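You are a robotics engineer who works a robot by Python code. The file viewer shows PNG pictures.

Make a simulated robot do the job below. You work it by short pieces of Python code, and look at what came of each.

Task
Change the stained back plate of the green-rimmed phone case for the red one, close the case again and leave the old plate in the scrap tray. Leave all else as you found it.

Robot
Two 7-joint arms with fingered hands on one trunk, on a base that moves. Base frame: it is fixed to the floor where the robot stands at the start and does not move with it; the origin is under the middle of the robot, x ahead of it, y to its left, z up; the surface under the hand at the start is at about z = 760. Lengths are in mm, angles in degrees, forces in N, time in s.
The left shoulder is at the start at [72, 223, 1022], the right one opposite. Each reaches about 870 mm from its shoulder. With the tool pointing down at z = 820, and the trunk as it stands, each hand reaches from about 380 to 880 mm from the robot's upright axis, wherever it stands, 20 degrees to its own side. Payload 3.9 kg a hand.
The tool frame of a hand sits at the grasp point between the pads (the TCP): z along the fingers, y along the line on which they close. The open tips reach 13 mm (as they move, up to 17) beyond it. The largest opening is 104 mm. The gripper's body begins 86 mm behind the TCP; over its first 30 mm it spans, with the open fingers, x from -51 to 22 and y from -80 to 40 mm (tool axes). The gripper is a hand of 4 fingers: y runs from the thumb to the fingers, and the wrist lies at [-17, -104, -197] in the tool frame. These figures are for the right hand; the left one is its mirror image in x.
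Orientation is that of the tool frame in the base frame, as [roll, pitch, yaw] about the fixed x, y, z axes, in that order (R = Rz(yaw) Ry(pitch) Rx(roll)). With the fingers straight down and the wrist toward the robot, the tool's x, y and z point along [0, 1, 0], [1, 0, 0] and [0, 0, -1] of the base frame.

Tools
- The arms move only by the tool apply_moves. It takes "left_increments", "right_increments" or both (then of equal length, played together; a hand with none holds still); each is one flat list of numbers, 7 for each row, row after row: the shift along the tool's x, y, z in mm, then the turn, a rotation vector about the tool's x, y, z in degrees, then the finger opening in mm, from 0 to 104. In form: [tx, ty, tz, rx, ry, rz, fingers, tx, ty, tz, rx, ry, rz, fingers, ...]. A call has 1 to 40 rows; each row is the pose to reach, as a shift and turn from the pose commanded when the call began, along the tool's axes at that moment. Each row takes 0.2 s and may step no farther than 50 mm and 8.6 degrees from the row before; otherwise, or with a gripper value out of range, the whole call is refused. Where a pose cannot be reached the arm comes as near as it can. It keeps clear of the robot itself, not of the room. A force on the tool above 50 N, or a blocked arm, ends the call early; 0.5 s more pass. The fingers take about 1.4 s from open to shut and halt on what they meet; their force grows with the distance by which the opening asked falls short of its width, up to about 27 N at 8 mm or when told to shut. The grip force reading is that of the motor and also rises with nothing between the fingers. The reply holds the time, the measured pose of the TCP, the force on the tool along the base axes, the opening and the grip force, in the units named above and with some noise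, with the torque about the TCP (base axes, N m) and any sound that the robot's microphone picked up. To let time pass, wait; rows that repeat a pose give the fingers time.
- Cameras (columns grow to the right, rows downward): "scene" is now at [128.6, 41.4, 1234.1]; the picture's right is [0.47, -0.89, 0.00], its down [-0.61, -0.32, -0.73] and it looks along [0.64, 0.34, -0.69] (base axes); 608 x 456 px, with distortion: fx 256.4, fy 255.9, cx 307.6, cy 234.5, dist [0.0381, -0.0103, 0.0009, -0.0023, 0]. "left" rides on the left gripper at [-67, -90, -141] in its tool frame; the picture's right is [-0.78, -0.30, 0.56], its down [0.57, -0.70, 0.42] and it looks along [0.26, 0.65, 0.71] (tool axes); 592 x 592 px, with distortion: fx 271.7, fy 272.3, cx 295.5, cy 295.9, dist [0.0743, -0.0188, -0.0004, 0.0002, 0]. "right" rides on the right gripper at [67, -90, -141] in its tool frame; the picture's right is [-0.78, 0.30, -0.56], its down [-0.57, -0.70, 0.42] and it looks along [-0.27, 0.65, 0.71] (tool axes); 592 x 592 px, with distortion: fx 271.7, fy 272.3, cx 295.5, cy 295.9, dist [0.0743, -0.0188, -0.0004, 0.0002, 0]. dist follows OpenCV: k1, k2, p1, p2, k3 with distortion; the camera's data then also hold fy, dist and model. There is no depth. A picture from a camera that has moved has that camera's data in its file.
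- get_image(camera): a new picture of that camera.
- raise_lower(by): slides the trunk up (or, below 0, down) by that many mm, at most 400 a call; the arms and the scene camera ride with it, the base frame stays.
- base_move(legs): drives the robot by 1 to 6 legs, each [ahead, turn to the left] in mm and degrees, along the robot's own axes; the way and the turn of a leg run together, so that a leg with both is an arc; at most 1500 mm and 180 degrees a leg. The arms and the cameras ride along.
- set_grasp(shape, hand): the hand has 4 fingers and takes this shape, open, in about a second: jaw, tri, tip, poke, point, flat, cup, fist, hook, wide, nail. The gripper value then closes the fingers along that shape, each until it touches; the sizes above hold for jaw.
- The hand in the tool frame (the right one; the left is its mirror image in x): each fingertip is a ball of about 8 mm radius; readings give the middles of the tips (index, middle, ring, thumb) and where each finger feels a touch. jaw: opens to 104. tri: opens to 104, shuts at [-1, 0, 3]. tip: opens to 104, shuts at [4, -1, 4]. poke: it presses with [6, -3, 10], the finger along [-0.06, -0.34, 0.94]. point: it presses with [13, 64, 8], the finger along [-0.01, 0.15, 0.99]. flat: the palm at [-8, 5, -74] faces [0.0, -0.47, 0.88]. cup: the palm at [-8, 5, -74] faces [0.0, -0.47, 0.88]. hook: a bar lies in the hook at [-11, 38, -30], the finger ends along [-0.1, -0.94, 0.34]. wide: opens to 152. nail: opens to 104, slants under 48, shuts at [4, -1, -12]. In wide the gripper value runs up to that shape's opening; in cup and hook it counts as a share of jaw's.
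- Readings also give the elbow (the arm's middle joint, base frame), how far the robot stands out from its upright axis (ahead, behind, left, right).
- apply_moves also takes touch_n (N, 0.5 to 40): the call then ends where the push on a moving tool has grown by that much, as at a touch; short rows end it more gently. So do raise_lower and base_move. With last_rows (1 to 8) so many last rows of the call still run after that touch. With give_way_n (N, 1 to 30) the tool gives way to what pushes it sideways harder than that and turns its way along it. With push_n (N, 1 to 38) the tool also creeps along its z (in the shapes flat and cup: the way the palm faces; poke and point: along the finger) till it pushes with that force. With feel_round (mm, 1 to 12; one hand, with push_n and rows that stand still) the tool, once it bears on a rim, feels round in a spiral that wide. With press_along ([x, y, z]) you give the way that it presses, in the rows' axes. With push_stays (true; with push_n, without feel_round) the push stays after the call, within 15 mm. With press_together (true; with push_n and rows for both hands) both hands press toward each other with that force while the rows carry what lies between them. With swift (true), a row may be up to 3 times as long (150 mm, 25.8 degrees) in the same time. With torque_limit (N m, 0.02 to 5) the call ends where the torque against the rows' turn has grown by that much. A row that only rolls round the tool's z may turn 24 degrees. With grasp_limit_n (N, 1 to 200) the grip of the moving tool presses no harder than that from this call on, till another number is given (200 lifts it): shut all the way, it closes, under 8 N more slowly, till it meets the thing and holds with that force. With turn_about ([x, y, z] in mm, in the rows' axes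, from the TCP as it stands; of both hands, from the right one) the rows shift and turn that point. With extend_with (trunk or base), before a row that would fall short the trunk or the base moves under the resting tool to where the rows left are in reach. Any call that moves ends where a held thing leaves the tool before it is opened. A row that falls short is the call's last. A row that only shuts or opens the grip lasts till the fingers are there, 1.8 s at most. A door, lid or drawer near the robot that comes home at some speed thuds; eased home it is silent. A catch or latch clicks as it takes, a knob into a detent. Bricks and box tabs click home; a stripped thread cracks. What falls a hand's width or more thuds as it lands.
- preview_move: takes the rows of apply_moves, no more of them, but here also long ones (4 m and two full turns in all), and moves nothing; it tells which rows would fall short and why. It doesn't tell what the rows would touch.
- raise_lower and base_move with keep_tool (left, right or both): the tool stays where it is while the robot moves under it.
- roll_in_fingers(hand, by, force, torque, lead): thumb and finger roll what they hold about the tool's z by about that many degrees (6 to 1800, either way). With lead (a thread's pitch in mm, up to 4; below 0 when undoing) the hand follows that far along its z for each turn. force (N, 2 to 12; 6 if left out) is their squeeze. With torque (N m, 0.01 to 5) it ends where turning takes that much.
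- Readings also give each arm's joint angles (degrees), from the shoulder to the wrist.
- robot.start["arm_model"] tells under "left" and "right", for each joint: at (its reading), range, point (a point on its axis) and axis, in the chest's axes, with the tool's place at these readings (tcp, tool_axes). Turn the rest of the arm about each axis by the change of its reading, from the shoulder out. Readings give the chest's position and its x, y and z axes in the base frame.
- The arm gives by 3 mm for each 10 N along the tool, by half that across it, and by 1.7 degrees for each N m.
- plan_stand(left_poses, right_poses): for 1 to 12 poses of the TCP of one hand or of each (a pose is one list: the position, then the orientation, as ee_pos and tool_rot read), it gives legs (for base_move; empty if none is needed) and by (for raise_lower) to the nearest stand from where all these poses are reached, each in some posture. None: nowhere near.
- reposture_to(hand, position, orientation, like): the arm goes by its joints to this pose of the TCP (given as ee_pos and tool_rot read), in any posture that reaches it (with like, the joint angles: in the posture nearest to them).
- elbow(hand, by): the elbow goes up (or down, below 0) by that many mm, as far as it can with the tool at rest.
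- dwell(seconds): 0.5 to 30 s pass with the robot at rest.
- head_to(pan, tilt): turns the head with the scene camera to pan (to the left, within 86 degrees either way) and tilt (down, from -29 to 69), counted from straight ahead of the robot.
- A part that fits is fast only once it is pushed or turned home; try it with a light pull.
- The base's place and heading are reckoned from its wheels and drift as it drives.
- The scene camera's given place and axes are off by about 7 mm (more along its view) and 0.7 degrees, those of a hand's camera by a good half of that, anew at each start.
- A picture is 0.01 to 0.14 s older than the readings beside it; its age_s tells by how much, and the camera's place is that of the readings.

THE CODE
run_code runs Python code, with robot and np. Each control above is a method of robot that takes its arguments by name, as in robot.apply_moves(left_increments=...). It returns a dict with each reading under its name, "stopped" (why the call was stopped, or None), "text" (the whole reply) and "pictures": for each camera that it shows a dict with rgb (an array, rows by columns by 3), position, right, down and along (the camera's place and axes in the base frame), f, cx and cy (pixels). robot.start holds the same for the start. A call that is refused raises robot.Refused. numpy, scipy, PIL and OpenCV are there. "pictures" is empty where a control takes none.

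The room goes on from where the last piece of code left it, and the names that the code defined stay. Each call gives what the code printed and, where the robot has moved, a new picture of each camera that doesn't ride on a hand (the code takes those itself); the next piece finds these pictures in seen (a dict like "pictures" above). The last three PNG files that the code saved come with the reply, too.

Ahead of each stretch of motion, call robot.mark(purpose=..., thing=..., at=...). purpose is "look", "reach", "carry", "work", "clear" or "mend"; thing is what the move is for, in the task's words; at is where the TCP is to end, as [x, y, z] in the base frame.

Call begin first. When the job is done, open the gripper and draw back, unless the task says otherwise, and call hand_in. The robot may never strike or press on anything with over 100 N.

Request:
begin()

```text
The code runs in /workdir/runs/start0.
time: 0.0
left_ee_pos: [464.0, 390.6, 914.4]
left_tool_rot: [-180.0, 0.0, 90.0]
left_contact_force: [0.0, 0.3, 0.7]
left_wrist_torque: [-0.03, 0.0, -0.02]
left_grip_width: 103.7
left_grip_force: 0.1
left_shape: jaw
left_fingertips: [[-12.2, 58.8, 2.9], [11.0, 59.8, 3.5], [34.8, 60.7, -0.3], [0.0, -60.0, 1.0]]
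left_joint angles: [5.9, 50.9, 24.4, 133.7, 56.2, -103.4, 22.1]
left_elbow: [123.9, 454.2, 853.2]
right_ee_pos: [503.7, -15.1, 926.5]
right_tool_rot: [180.0, 0.0, 90.0]
right_contact_force: [0.0, 0.3, 0.1]
right_wrist_torque: [-0.03, -0.01, 0.02]
right_grip_width: 103.5
right_grip_force: 0.0
right_shape: jaw
right_fingertips: [[12.5, 58.9, 2.9], [-11.5, 59.9, 4.0], [-35.3, 59.2, 0.3], [-0.2, -59.7, 1.3]]
right_joint angles: [82.7, 52.9, -54.9, 110.4, -115.6, 93.3, -109.6]
right_elbow: [340.3, -363.4, 1071.5]
trunk travel left (down, up): [-475.0, 465.0]
robot x, y, heading: [1.4, 1.1, -0.1]
stands out: [582.0, 235.0, 532.0, 432.0]
chest position: [0.8, 0.3, 1021.2]
chest axes: [[1.0, 0.0, -0.0002], [0.0, 1.0, -0.0001], [0.0002, 0.0001, 1.0]]
head pan, tilt: [27.7, 43.4]
at 0 s; pictures: scene
```

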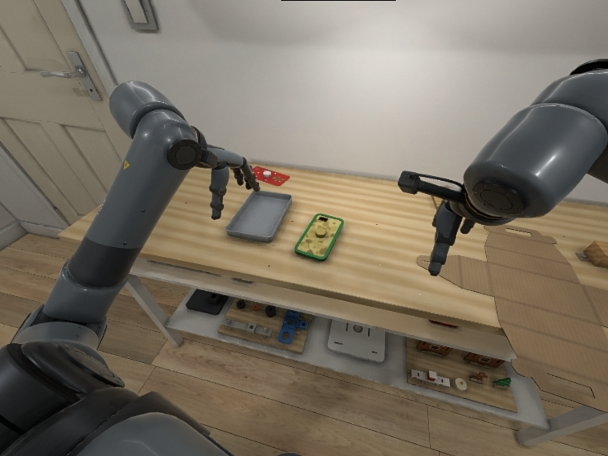

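```python
import numpy as np, cv2
from PIL import Image
print(robot.start.keys())
print({k:(v if k!='rgb' else v.shape) for k,v in robot.start['pictures']['scene'].items()})
P={}
for c in ['scene','left','right']:
    r=robot.get_image(c)
    P[c]=r['pictures'][c]
    print(c,{k:(v if k!='rgb' else v.shape) for k,v in P[c].items()})
im=Image.fromarray(P['scene']['rgb']).crop((200,140,400,290)).resize((1200,900),Image.BICUBIC); im.save('s.png')
Image.fromarray(P['left']['rgb']).resize((1184,1184),Image.BICUBIC).save('l.png')
Image.fromarray(P['right']['rgb']).resize((1184,1184),Image.BICUBIC).save('r.png')
print(robot.start['arm_model'])
```

```text
dict_keys(['stopped', 'text', 'time', 'left_ee_pos', 'left_tool_rot', 'left_contact_force', 'left_wrist_torque', 'left_grip_width', 'left_grip_force', 'left_shape', 'left_fingertips', 'left_joint angles', 'left_elbow', 'right_ee_pos', 'right_tool_rot', 'right_contact_force', 'right_wrist_torque', 'right_grip_width', 'right_grip_force', 'right_shape', 'right_fingertips', 'right_joint angles', 'right_elbow', 'trunk travel left (down, up)', 'robot x, y, heading', 'stands out', 'chest position', 'chest axes', 'head pan, tilt', 'pictures', 'arm_model'])
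{'position': array([ 128.6,   41.4, 1234.1]), 'right': array([ 0.4651, -0.8852,  0.    ]), 'down': array([-0.6078, -0.3194, -0.727 ]), 'along': array([ 0.6436,  0.3382, -0.6866]), 'f': 256.4, 'cx': 307.6, 'cy': 234.5, 'fy': 255.9, 'dist': array([ 0.0381, -0.0103,  0.0009, -0.0023,  0.    ]), 'model': 'radial', 'age_s': 0.089, 'rgb': (456, 608, 3)}
Traceback (most recent call last):
  File "code1", line 8, in <module>
    r=robot.get_image(c)
TypeError: Robot.__getattr__.<locals>.call() takes 0 positional arguments but 1 was given
at 0 s; pictures: none, as the robot has not moved
```

```python
P={}
for c in ['scene','left','right']:
    r=robot.get_image(camera=c)
    P[c]=r['pictures'][c]
    print(c,{k:(v if k!='rgb' else v.shape) for k,v in P[c].items()})
im=Image.fromarray(P['scene']['rgb']).crop((200,140,400,290)).resize((1200,900),Image.BICUBIC); im.save('s.png')
Image.fromarray(P['left']['rgb']).resize((1184,1184),Image.BICUBIC).save('l.png')
Image.fromarray(P['right']['rgb']).resize((1184,1184),Image.BICUBIC).save('r.png')
print(robot.start['arm_model'])
```

```text
scene {'position': array([ 128.6,   41.4, 1234.1]), 'right': array([ 0.4651, -0.8852,  0.    ]), 'down': array([-0.6078, -0.3194, -0.727 ]), 'along': array([ 0.6436,  0.3382, -0.6866]), 'f': 256.4, 'cx': 307.6, 'cy': 234.5, 'fy': 255.9, 'dist': array([ 0.0381, -0.0103,  0.0009, -0.0023,  0.    ]), 'model': 'radial', 'age_s': 0.089, 'rgb': (456, 608, 3)}
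left {'position': array([ 373.8,  323.8, 1053.9]), 'right': array([-0.2955, -0.7759, -0.5574]), 'down': array([-0.702 ,  0.5721, -0.4241]), 'along': array([ 0.6479,  0.266 , -0.7138]), 'f': 271.7, 'cx': 295.5, 'cy': 295.9, 'fy': 272.3, 'dist': array([ 0.0743, -0.0188, -0.0004,  0.0002,  0.    ]), 'model': 'radial', 'age_s': 0.102, 'rgb': (592, 592, 3)}
right {'position': array([ 414.1,   51.9, 1069.4]), 'right': array([ 0.2951, -0.7762,  0.5572]), 'down': array([-0.703 , -0.5714, -0.4237]), 'along': array([ 0.6471, -0.2667, -0.7142]), 'f': 271.7, 'cx': 295.5, 'cy': 295.9, 'fy': 272.3, 'dist': array([ 0.0743, -0.0188, -0.0004,  0.0002,  0.    ]), 'model': 'radial', 'age_s': 0.083, 'rgb': (592, 592, 3)}
{'left': {'at': [5.87, 50.9, 24.35, 133.68, 56.21, -103.42, 22.15], 'range': [[-66.0, 170.0], [-23.0, 147.0], [-147.0, 147.0], [2.0, 144.0], [-164.0, 164.0], [-115.0, 115.0], [-172.0, 172.0]], 'point': [[69.8, 153.4, 0.1], [71.9, 222.9, 0.2], [79.3, 290.1, -54.1], [122.9, 453.9, -168.8], [206.1, 435.4, -94.5], [358.9, 407.4, 88.1], [392.1, 407.4, 44.2]], 'axis': [[0.0, -0.9553, -0.2956], [0.9947, -0.0302, 0.0978], [-0.0851, -0.7748, 0.6264], [0.462, -0.5877, -0.6642], [-0.5796, 0.3667, -0.7277], [-0.301, -0.9262, -0.227], [-0.602, -0.0001, 0.7985]], 'slides': [False, False, False, False, False, False, False], 'tcp': [463.4, 390.6, -108.4], 'tool_axes': [[-0.0001, 1.0, 0.0001], [1.0, 0.0001, 0.0002], [0.0002, 0.0001, -1.0]]}, 'right': {'at': [82.74, 52.91, -54.86, 110.35, -115.65, 93.32, -109.57], 'range': [[-66.0, 170.0], [-23.0, 147.0], [-147.0, 147.0], [2.0, 144.0], [-164.0, 164.0], [-115.0, 115.0], [-172.0, 172.0]], 'point': [[69.8, -153.6, 0.1], [90.2, -217.9, 17.2], [160.1, -268.9, 23.7], [339.4, -364.5, 47.5], [392.8, -270.2, 79.6], [400.3, -31.6, 102.0], [433.4, -31.6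, 58.1]], 'axis': [[0.0, -0.9554, 0.2954], [-0.1263, -0.2931, -0.9477], [0.8053, -0.5881, 0.0746], [-0.2301, -0.1942, 0.9536], [0.2321, 0.9407, 0.2476], [-0.7524, 0.335, -0.5672], [0.602, 0.0001, -0.7985]], 'slides': [False, False, False, False, False, False, False], 'tcp': [504.8, -14.8, -94.5], 'tool_axes': [[-0.0001, 1.0, 0.0001], [1.0, 0.0001, 0.0002], [0.0002, 0.0001, -1.0]]}}
at 0 s; pictures: s.png, l.png, r.png
```

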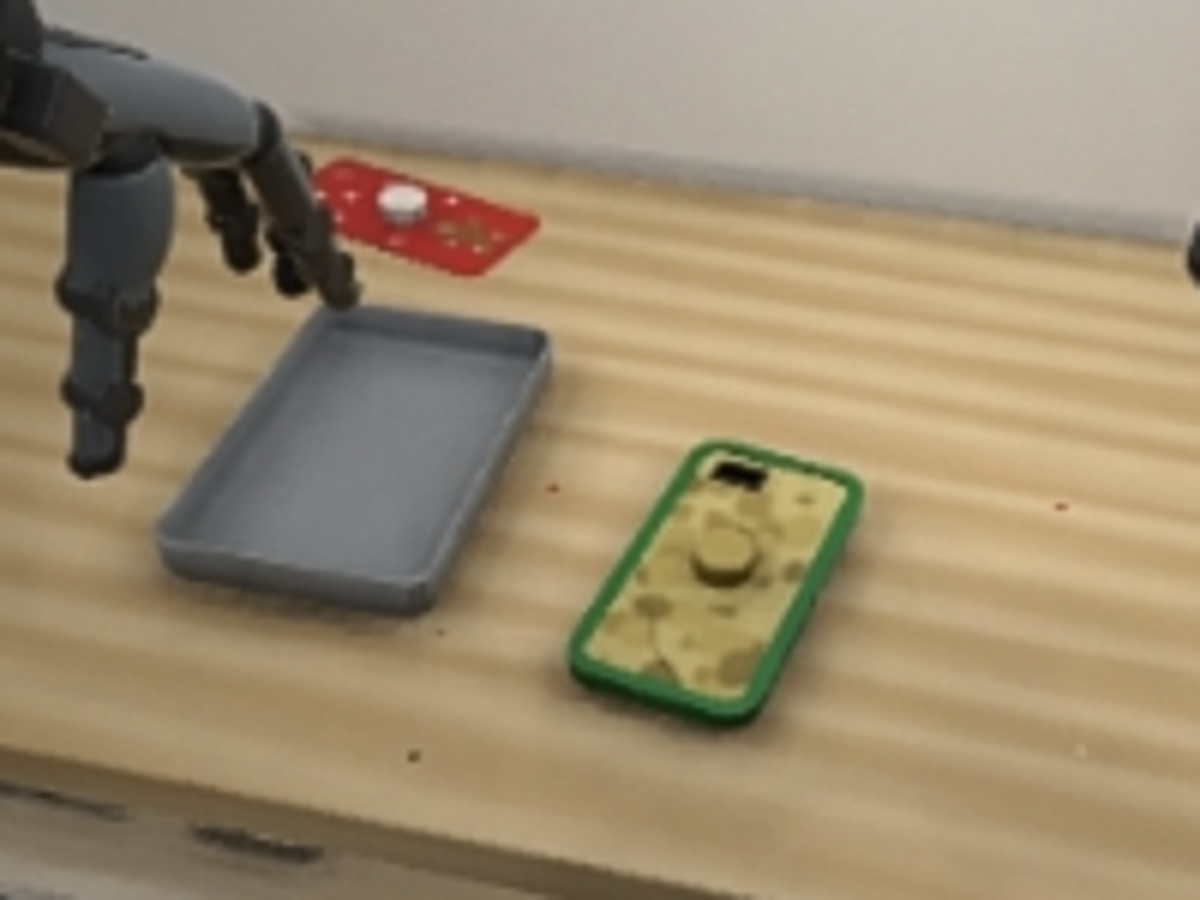

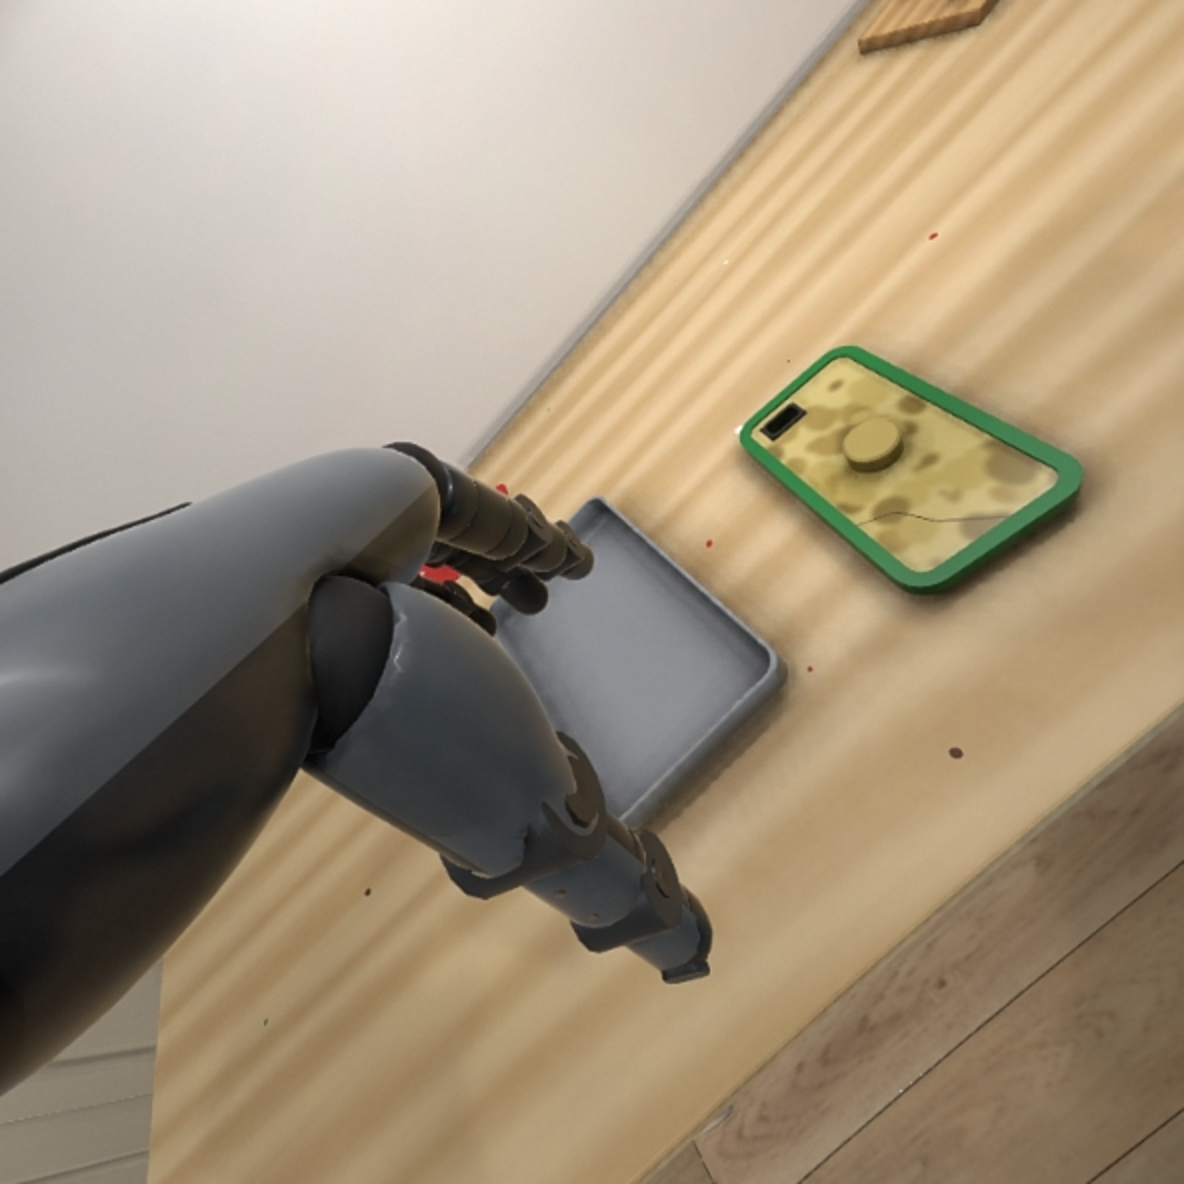

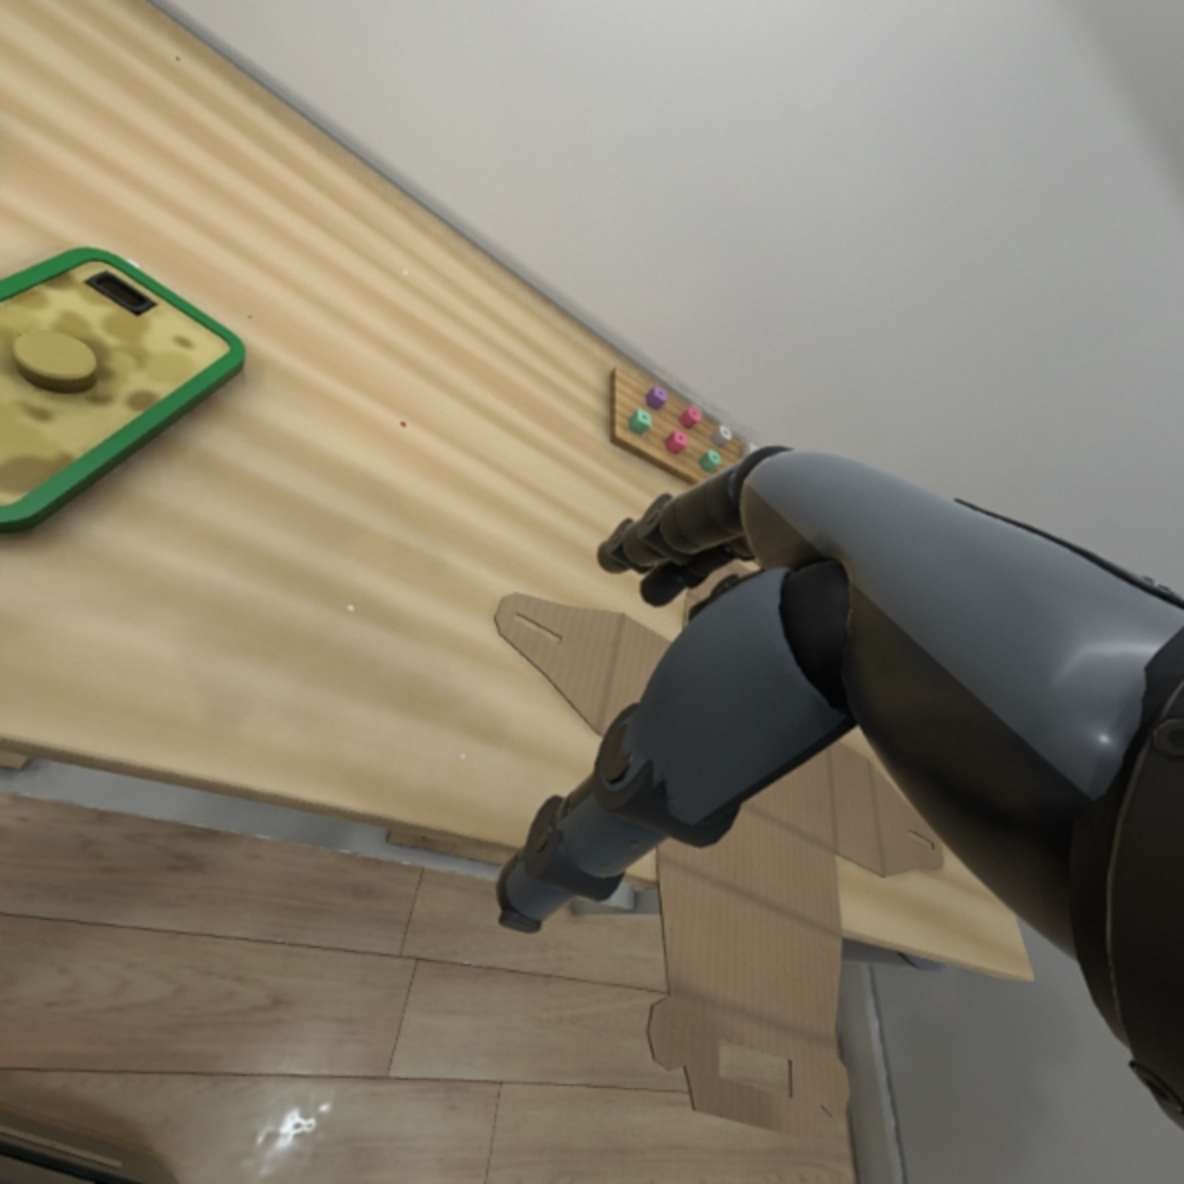

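```python
def crop(p,box,s,name):
    im=Image.fromarray(p['rgb'] if isinstance(p,dict) else p).crop(box)
    im=im.resize((int(im.width*s),int(im.height*s)),Image.LANCZOS); im.save(name)
def avg(c,n=8):
    a=[]
    for i in range(n):
        p=robot.get_image(camera=c)['pictures'][c]; a.append(p['rgb'].astype(float))
    q=dict(p); q['rgb']=np.clip(np.mean(a,0)+.5,0,255).astype(np.uint8); return q
P0={c:avg(c) for c in ['scene','left','right']}
crop(P0['left'],(355,155,555,315),6,'l.png')
crop(P0['right'],(0,110,150,280),7,'r.png')
crop(P0['scene'],(280,200,360,275),14,'s.png')
```

```text
at 0 s; pictures: l.png, r.png, s.png
```

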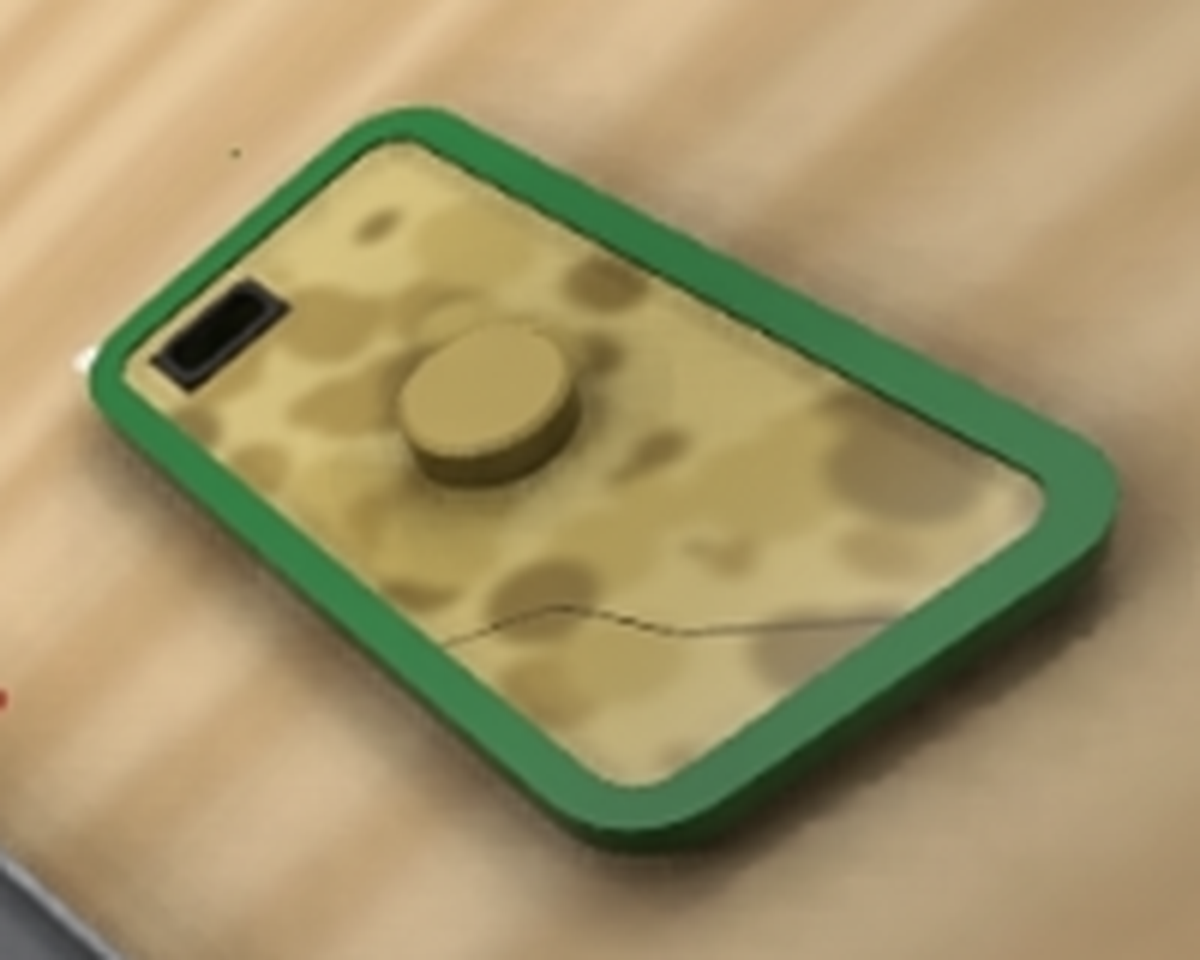

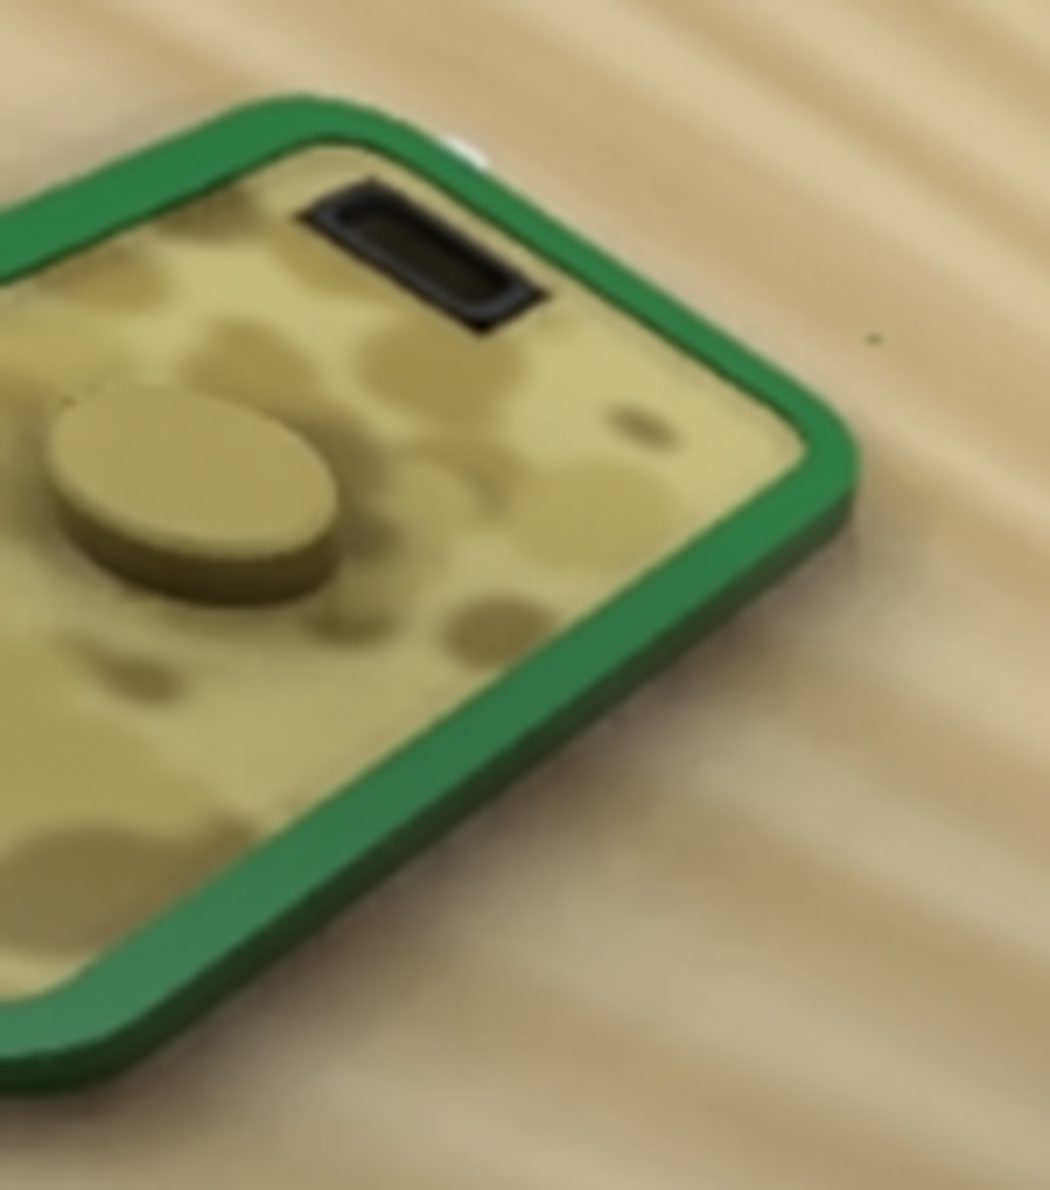

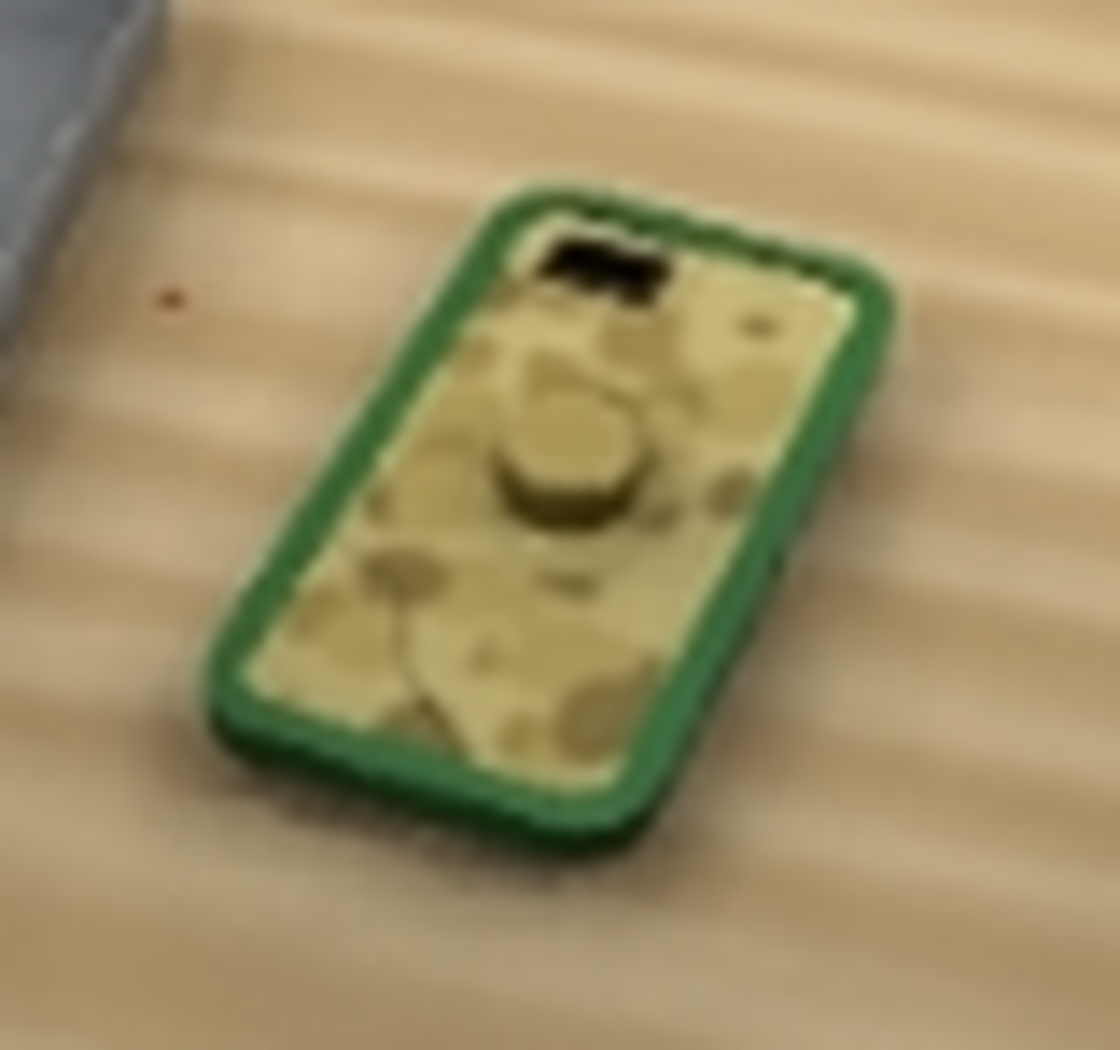

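```python
from scipy.spatial.transform import Rotation as Rot
from scipy.optimize import least_squares
def KD(p): return np.array([[p['f'],0,p['cx']],[0,p['fy'],p['cy']],[0,0,1]]),np.array(p['dist'],float)
def CR(p):
    R=np.array([p['right'],p['down'],p['along']],float)
    U,_,V=np.linalg.svd(R); return U@V
def proj(p,X):
    X=np.atleast_2d(np.array(X,float)); K,D=KD(p)
    Xc=(X-p['position'])@CR(p).T
    x=Xc[:,0]/Xc[:,2]; y=Xc[:,1]/Xc[:,2]; r2=x*x+y*y
    k=1+D[0]*r2+D[1]*r2*r2+D[4]*r2**3
    xd=x*k+2*D[2]*x*y+D[3]*(r2+2*x*x); yd=y*k+D[2]*(r2+2*y*y)+2*D[3]*x*y
    return np.c_[K[0,0]*xd+K[0,2],K[1,1]*yd+K[1,2]]
def ray(p,uv):
    K,D=KD(p); uv=np.array(uv,float).reshape(-1,1,2)
    n=cv2.undistortPointsIter(uv,K,D,None,None,(3,50,1e-9)).reshape(-1,2)
    d=np.c_[n,np.ones(len(n))]@CR(p); return d/np.linalg.norm(d,axis=1)[:,None]
def onz(p,uv,z):
    d=ray(p,uv); t=(z-p['position'][2])/d[:,2]; return p['position']+d*t[:,None]
def tri(obs):
    A=np.zeros((3,3));b=np.zeros(3)
    for p,uv in obs:
        d=ray(p,uv)[0]; M=np.eye(3)-np.outer(d,d); A+=M; b+=M@p['position']
    X=np.linalg.solve(A,b)
    return X,[np.round(proj(p,X)[0]-uv,1) for p,uv in obs]
def uc(box,s,xy): return np.array([box[0]+(xy[0]+.5)/s-.5, box[1]+(xy[1]+.5)/s-.5])
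np.set_printoptions(precision=1,suppress=True,linewidth=150)
L=lambda x,y:(P0['left'],uc((355,155),6,(x,y)))
R_=lambda x,y:(P0['right'],uc((0,110),7,(x,y)))
S=lambda x,y:(P0['scene'],uc((280,200),14,(x,y)))
for n,o in dict(knob=[L(486,388),R_(192,470),S(572,440)],
  camA=[L(148,360),R_(372,177)],camB=[L(250,277),R_(551,295)],camC=[L(292,307),R_(483,337)],camD=[L(190,393),R_(295,216)],
  spot=[L(376,226),R_(642,427),S(757,325)],spot2=[L(606,285),R_(495,632),S(732,492)],
  greendot=[L(236,153),R_(875,339)],
  reddot=[(P0['left'],np.array([933.5/2-.25,236.5/2-.25])),(P0['right'],np.array([403/2-.25,424/2-.25])),(P0['scene'],uc((200,140),6,(1061,506)))],
  reddot2=[(P0['left'],np.array([709.5/2-.25,543.5/2-.25])),S(171,298)]).items():
    print(n,*tri(o))
def ortho(p,z,x0,x1,y0,y1,s,name=None,grid=10):
    xs=np.arange(x1,x0,-1/s); ys=np.arange(y1,y0,-1/s)
    Y,X=np.meshgrid(ys,xs); uv=proj(p,np.c_[X.ravel(),Y.ravel(),np.full(X.size,z)]).reshape(*X.shape,2).astype(np.float32)
    im=cv2.remap(p['rgb'],uv[...,0],uv[...,1],cv2.INTER_CUBIC)
    if grid:
        for x in range(int(np.ceil(x0/grid)*grid),int(x1),grid):
            r=int((x1-x)*s); cv2.line(im,(0,r),(8,r),(0,0,255),1); cv2.putText(im,str(x),(10,r+4),0,.35,(0,0,255),1)
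        for y in range(int(np.ceil(y0/grid)*grid),int(y1),grid):
            c=int((y1-y)*s); cv2.line(im,(c,0),(c,8),(0,0,255),1); cv2.putText(im,str(y),(c-10,20),0,.35,(0,0,255),1)
    if name: Image.fromarray(im).save(name)
    return im
ortho(P0['scene'],760,380,900,-100,700,1.5,'s.png',50);
```

```text
knob [587.2 239.1 782.4] [array([-1.9,  1.9]), array([-4.9,  3.6]), array([ 1.8, -1.6])]
camA [659.1 272.5 773.2] [array([-0.8, -0.8]), array([-0.6,  1.3])]
camB [659.6 246.5 774.2] [array([-1., -1.]), array([-0.7,  1.5])]
camC [645.1 245.3 773.8] [array([-1., -1.]), array([-0.7,  1.5])]
camD [643.8 271.  773. ] [array([-1., -1.]), array([-0.8,  1.6])]
spot [645.8 225.6 772.5] [array([-0.9,  2.2]), array([-4.1,  2.4]), array([ 1.9, -1.8])]
spot2 [598.  210.1 772.9] [array([-1.9,  2.1]), array([-4.8,  3.2]), array([ 2. , -1.7])]
greendot [706.  225.8 763.4] [array([-0.6, -0.6]), array([-0.4,  0.9])]
reddot [705.5 120.7 765.2] [array([-0.3,  2. ]), array([-3.2,  1.9]), array([ 1.8, -1.9])]
reddot2 [607.8 342.  759.8] [array([1. , 2.7]), array([ 0.8, -1.1])]
at 0 s; pictures: s.png
```

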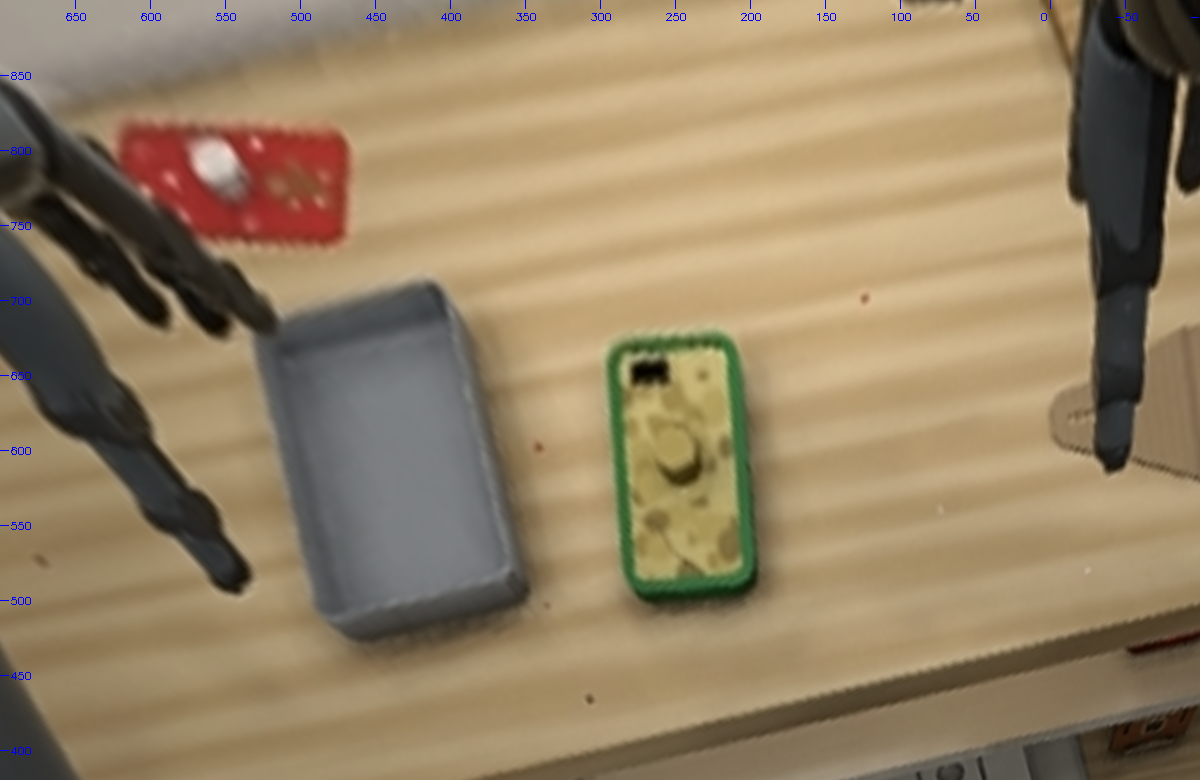

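```python
def Rh(psi): return Rot.from_euler('xyz',[180,0,90+psi],degrees=True).as_matrix()
def eul(R): return Rot.from_matrix(R).as_euler('xyz',degrees=True)
def pose(p,R): return [float(v) for v in list(p)+list(eul(R))]
lp=[pose([587,239,780],Rh(-43)),pose([590,435,785],Rh(-33)),pose([778,545,770],Rh(40)),pose([778,545,840],Rh(40))]
rp=[pose([595,241,776],Rh(94)),pose([595,100,850],Rh(94))]
r=robot.plan_stand(left_poses=lp,right_poses=rp); print(r['text'])
AM=robot.start['arm_model']
def fk(h,q):
    m=AM[h]; T=np.eye(4); pts=[]
    for i in range(7):
        a=np.array(m['axis'][i]);a/=np.linalg.norm(a); p=np.array(m['point'][i])
        pts.append(T[:3,:3]@p+T[:3,3])
        R=Rot.from_rotvec(a*np.radians(q[i]-m['at'][i])).as_matrix(); M=np.eye(4); M[:3,:3]=R; M[:3,3]=p-R@p; T=T@M
    return T[:3,:3]@np.array(m['tcp'])+T[:3,3], T[:3,:3]@np.array(m['tool_axes']).T, np.array(pts)
def ik(h,p,R,q0,chest,w=0.02):
    (cp,cR)=chest; pc=cR.T@(np.array(p)-cp); Rc=cR.T@R; rg=np.array(AM[h]['range'])
    def f(q):
        a,b,_=fk(h,q); return np.r_[a-pc,200*Rot.from_matrix(b@Rc.T).as_rotvec(),w*(q-q0)]
    s=least_squares(f,np.clip(q0,rg[:,0]+3.1,rg[:,1]-3.1),bounds=(rg[:,0]+3,rg[:,1]-3)); 
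    return s.x,np.linalg.norm(s.fun[:6]),fk(h,s.x)[2]@cR.T+cp
def chest(x,y,hd,z=1021): return np.array([x,y,z],float),Rot.from_euler('z',hd,degrees=True).as_matrix()
def track(h,poses,ch,q0):
    q=np.array(q0,float); a,b,_=fk(h,q); p0=ch[1]@a+ch[0]; R0=ch[1]@b
    for P_ in poses:
        p1=np.array(P_[:3]);R1=Rot.from_euler('xyz',P_[3:],degrees=True).as_matrix(); rv=Rot.from_matrix(R0.T@R1).as_rotvec()
        for t in np.linspace(0,1,5)[1:]:
            q,e,pts=ik(h,p0+(p1-p0)*t,R0@Rot.from_rotvec(rv*t).as_matrix(),q,ch)
        print(h,np.array(P_[:3]),'err %.1f'%e,q,'elbow',pts[3]); p0,R0=p1,R1
for st in [(130,0,0),(140,25,15),(130,100,15)]:
    print(st); track('left',lp,chest(*st),AM['left']['at']); track('right',rp,chest(*st),AM['right']['at'])
print(onz(P0['scene'],[[58,237],[150,256],[300,284],[495,325]],760))
ortho(P0['scene'],760,200,1000,-300,1200,.8,'s.png',100);
Image.fromarray(P0['scene']['rgb']).resize((1216,912),Image.LANCZOS).save('s2.png')
```

```text
legs: [[0.0, 26.6], [167.7, 0.0], [0.0, -26.6]]
by: 0.0
(130, 0, 0)
left [587. 239. 780.] err 0.0 [ -0.4  42.9   2.1 136.6  59.4 -86.3  -7.2] elbow [227.8 420.8 810. ]
left [590. 435. 785.] err 0.0 [ -5.6  46.2  26.4 118.5  71.6 -89.2 -24.7] elbow [200.3 441.2 829.2]
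left [778. 545. 770.] err 0.0 [ 30.1  42.5   1.1  75.2  17.9 -78.5  36.6] elbow [366.8 403.1 858.7]
left [778. 545. 840.] err 0.0 [ 35.4  45.6   2.3  77.1  20.2 -86.3  34.7] elbow [383.1 410.2 884.5]
right [595. 241. 776.] err 69.6 [ 106.9   20.3 -102.2   86.1  -90.1   21.5 -169. ] elbow [ 499.1 -179.3 1117.4]
right [595. 100. 850.] err 83.3 [ 115.7   47.2 -106.6  110.9  -90.1   21.3 -169. ] elbow [ 460.5 -297.6 1186.9]
(140, 25, 15)
left [587. 239. 780.] err 0.0 [ 21.   37.5 -22.6 128.9  55.  -85.2  -3.3] elbow [235.8 445.4 812.9]
left [590. 435. 785.] err 0.0 [ 14.6  46.3  -0.  115.6  68.3 -85.4 -19.2] elbow [191.1 481.  836.9]
left [778. 545. 770.] err 0.0 [ 47.1  31.2 -19.3  66.   17.8 -75.9  41.6] elbow [355.3 424.1 880.9]
left [778. 545. 840.] err 0.0 [ 52.3  33.1 -17.4  68.2  20.  -83.4  39.6] elbow [368.3 430.2 907.2]
right [595. 241. 776.] err 47.9 [ 104.7   43.2 -106.9  101.   -90.1   22.2 -169. ] elbow [ 559.4 -167.3 1133.9]
right [595. 100. 850.] err 72.2 [ 125.4   68.7 -124.2  125.   -90.3   18.8 -169. ] elbow [ 489.7 -280.  1211.6]
(130, 100, 15)
left [587. 239. 780.] err 0.0 [ 27.8  32.2 -34.2 127.4  47.  -84.4   6.1] elbow [265.5 497.5 812. ]
left [590. 435. 785.] err 0.0 [ 17.   44.3  -9.2 122.1  61.7 -83.5  -8.5] elbow [196.  547.8 830.7]
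left [778. 545. 770.] err 0.0 [ 47.   27.7 -24.7  71.8  15.  -80.9  49.8] elbow [351.5 482.1 871.5]
left [778. 545. 840.] err 0.0 [ 52.4  29.2 -22.4  74.   17.6 -88.3  47.5] elbow [366.7 487.  897.8]
right [595. 241. 776.] err 53.7 [ 115.2   51.5 -122.4  111.   -90.2   11.1 -169. ] elbow [ 526.7 -127.9 1180.2]
right [595. 100. 850.] err 88.9 [ 139.    74.1 -144.   130.8  -96.8   12.1 -169. ] elbow [ 441.2 -231.9 1233.5]
[[ 265.2  842.   760. ]
 [ 327.   579.2  760. ]
 [ 422.4  214.9  760. ]
 [ 516.1 -165.6  760. ]]
at 0 s; pictures: scene, s.png, s2.png
```

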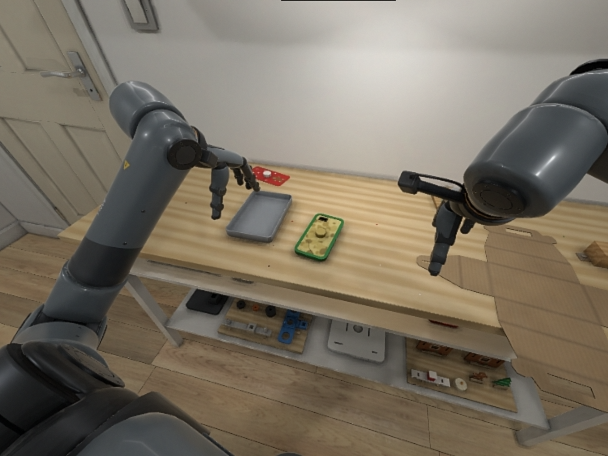

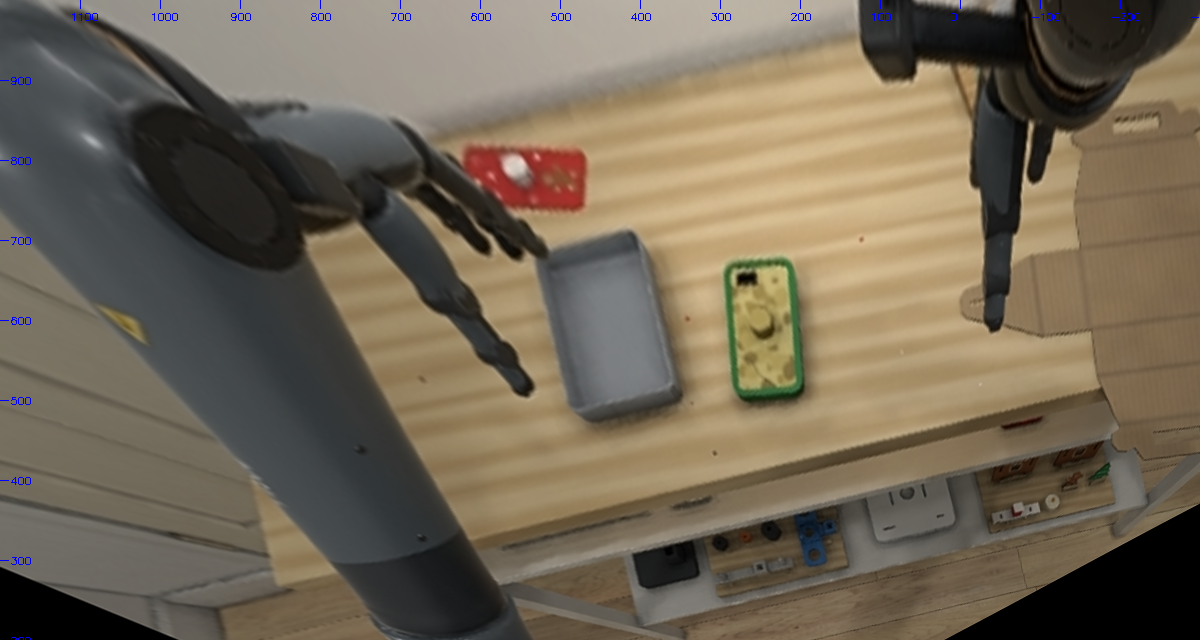

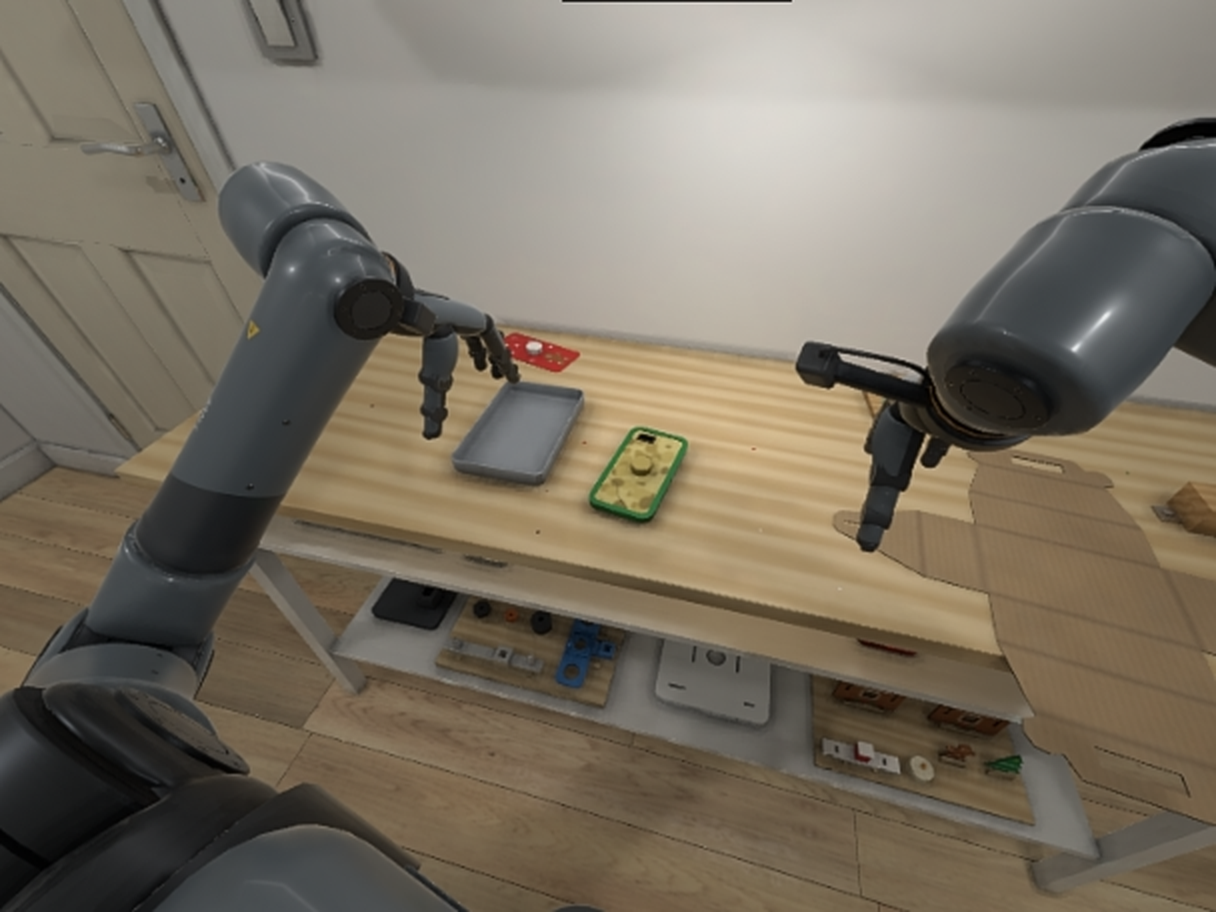

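```python
rng=np.random.default_rng(0)
def sols(h,P_,ch,n=30):
    p=np.array(P_[:3]);R=Rot.from_euler('xyz',P_[3:],degrees=True).as_matrix(); rg=np.array(AM[h]['range']); out=[]
    for i in range(n):
        q0=rg[:,0]+(rg[:,1]-rg[:,0])*rng.uniform(.15,.85,7)
        q,e,pts=ik(h,p,R,q0,ch,w=0.003)
        if e<1.5: out.append((min((q-rg[:,0]).min(),(rg[:,1]-q).min()),q,pts[3]))
    out.sort(key=lambda t:(t[1][5]>0,t[2][2])); return out
for st in [(150,40,30,1060)]:
    print(st)
    for m,q,e in sols('right',rp[0],chest(*st),40): print('%.0f'%m,q,e)
    track('left',lp,chest(*st),AM['left']['at'])
im=P0['right']['rgb'].copy(); im2=P0['scene']['rgb'].copy()
for z,col in [(100,(255,0,0)),(300,(0,255,0))]:
  for a in np.radians(np.arange(-90,90,3)):
    X=[235*np.cos(a),235*np.sin(a),z]
    for I,p in [(im,P0['right']),(im2,P0['scene'])]:
        u=proj(p,X)[0]
        if (np.array(X)-p['position'])@p['along']>100: cv2.circle(I,(int(u[0]),int(u[1])),1,col,-1)
crop(im,(0,392,300,592),4,'r.png'); crop(im2,(150,300,450,456),4,'s.png')
print(onz(P0['scene'],[[590,397],[545,390],[515,365]],755))
```

```text
(150, 40, 30, 1060)
22 [ 16.6  17.4 -23.  122.   41.6 -91.8 -17.6] [ 455.9 -120.9  800.4]
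21 [ 20.8  30.6 -29.1 123.4  49.8 -82.7  -9.7] [ 500.1 -161.4  831.7]
20 [ 22.8  35.4 -31.7 123.8  52.5 -79.   -7. ] [ 515.6 -174.   847.2]
20 [ 26.7  42.7 -36.4 124.5  56.3 -72.9  -3.1] [ 538.4 -190.5  875.1]
20 [ 26.8  42.8 -36.5 124.5  56.4 -72.8  -3. ] [ 538.8 -190.7  875.7]
19 [ 27.2  43.5 -37.  124.6  56.8 -72.1  -2.6] [ 540.9 -192.1  878.7]
19 [ 34.5  52.9 -45.5 125.4  61.3 -63.    2.6] [ 568.6 -207.3  925.1]
18 [ 40.6  58.2 -52.3 125.9  63.7 -57.    5.7] [ 583.1 -212.1  957.3]
18 [ 47.   62.3 -59.5 126.4  65.4 -51.6   8.4] [ 593.8 -213.1  987.3]
17 [ 53.   65.1 -66.1 126.7  66.6 -47.1  10.7] [ 600.8 -211.7 1011.9]
17 [ 56.7  66.4 -70.2 126.8  67.1 -44.6  12. ] [ 604.1 -210.  1025.9]
17 [ 59.8  67.3 -73.6 127.   67.4 -42.5  13. ] [ 606.4 -208.2 1037.1]
17 [ 69.6  69.1 -84.5 127.2  68.1 -36.4  16.3] [ 611.4 -200.6 1070. ]
17 [ 71.1  69.2 -86.2 127.2  68.1 -35.5  16.9] [ 611.9 -199.2 1074.9]
18 [ 104.4   64.4 -124.6  126.1   60.   -13.4   36.5] [ 607.1 -148.  1177.6]
3 [ 127.6   42.7 -138.5  112.  -161.    -6.2  -78.2] [ 557.3  -38.8 1263.3]
7 [ 128.2   41.4 -140.2  110.3 -151.7   -8.1  -86.8] [ 554.3  -33.2 1265.1]
16 [  15.     3.6   -1.   108.2 -144.3   98.6  134.3] [420.7 -75.4 788.7]
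19 [  24.    33.9  -20.7  105.5 -119.6   78.8  152.9] [ 520.8 -166.9  849.8]
16 [  28.1   41.3  -27.2  105.2 -113.8   72.5  156.4] [ 543.9 -182.8  878.2]
16 [  28.1   41.4  -27.3  105.2 -113.7   72.4  156.4] [ 544.1 -183.   878.6]
15 [  28.7   42.3  -28.2  105.2 -113.    71.6  156.8] [ 546.8 -184.7  882.4]
14 [  30.    44.2  -30.1  105.2 -111.5   69.8  157.6] [ 552.6 -188.1  890.9]
8 [ 112.9   58.9 -139.3  119.3   14.7    0.3   84. ] [ 599.3 -121.4 1205.1]
8 [ 112.9   58.9 -139.3  119.5   16.1    0.1   82.7] [ 599.3 -121.4 1205.2]
left [587. 239. 780.] err 0.0 [ 32.1  24.8 -40.6 116.4  50.4 -80.2  -7.6] elbow [215.2 434.3 846.1]
left [590. 435. 785.] err 0.0 [ 30.5  36.4 -22.8 105.6  63.3 -79.7 -21.2] elbow [177.3 481.7 873. ]
left [778. 545. 770.] err 0.0 [ 62.6  12.8 -35.1  42.4  19.9 -63.1  43.8] elbow [349.2 403.  953.5]
left [778. 545. 840.] err 0.0 [ 65.8  15.3 -32.3  48.5  21.5 -71.6  42. ] elbow [352.  414.3 973.3]
[[ 453.4 -299.9  755. ]
 [ 431.3 -237.9  755. ]
 [ 452.9 -197.4  755. ]]
at 0 s; pictures: r.png, s.png
```

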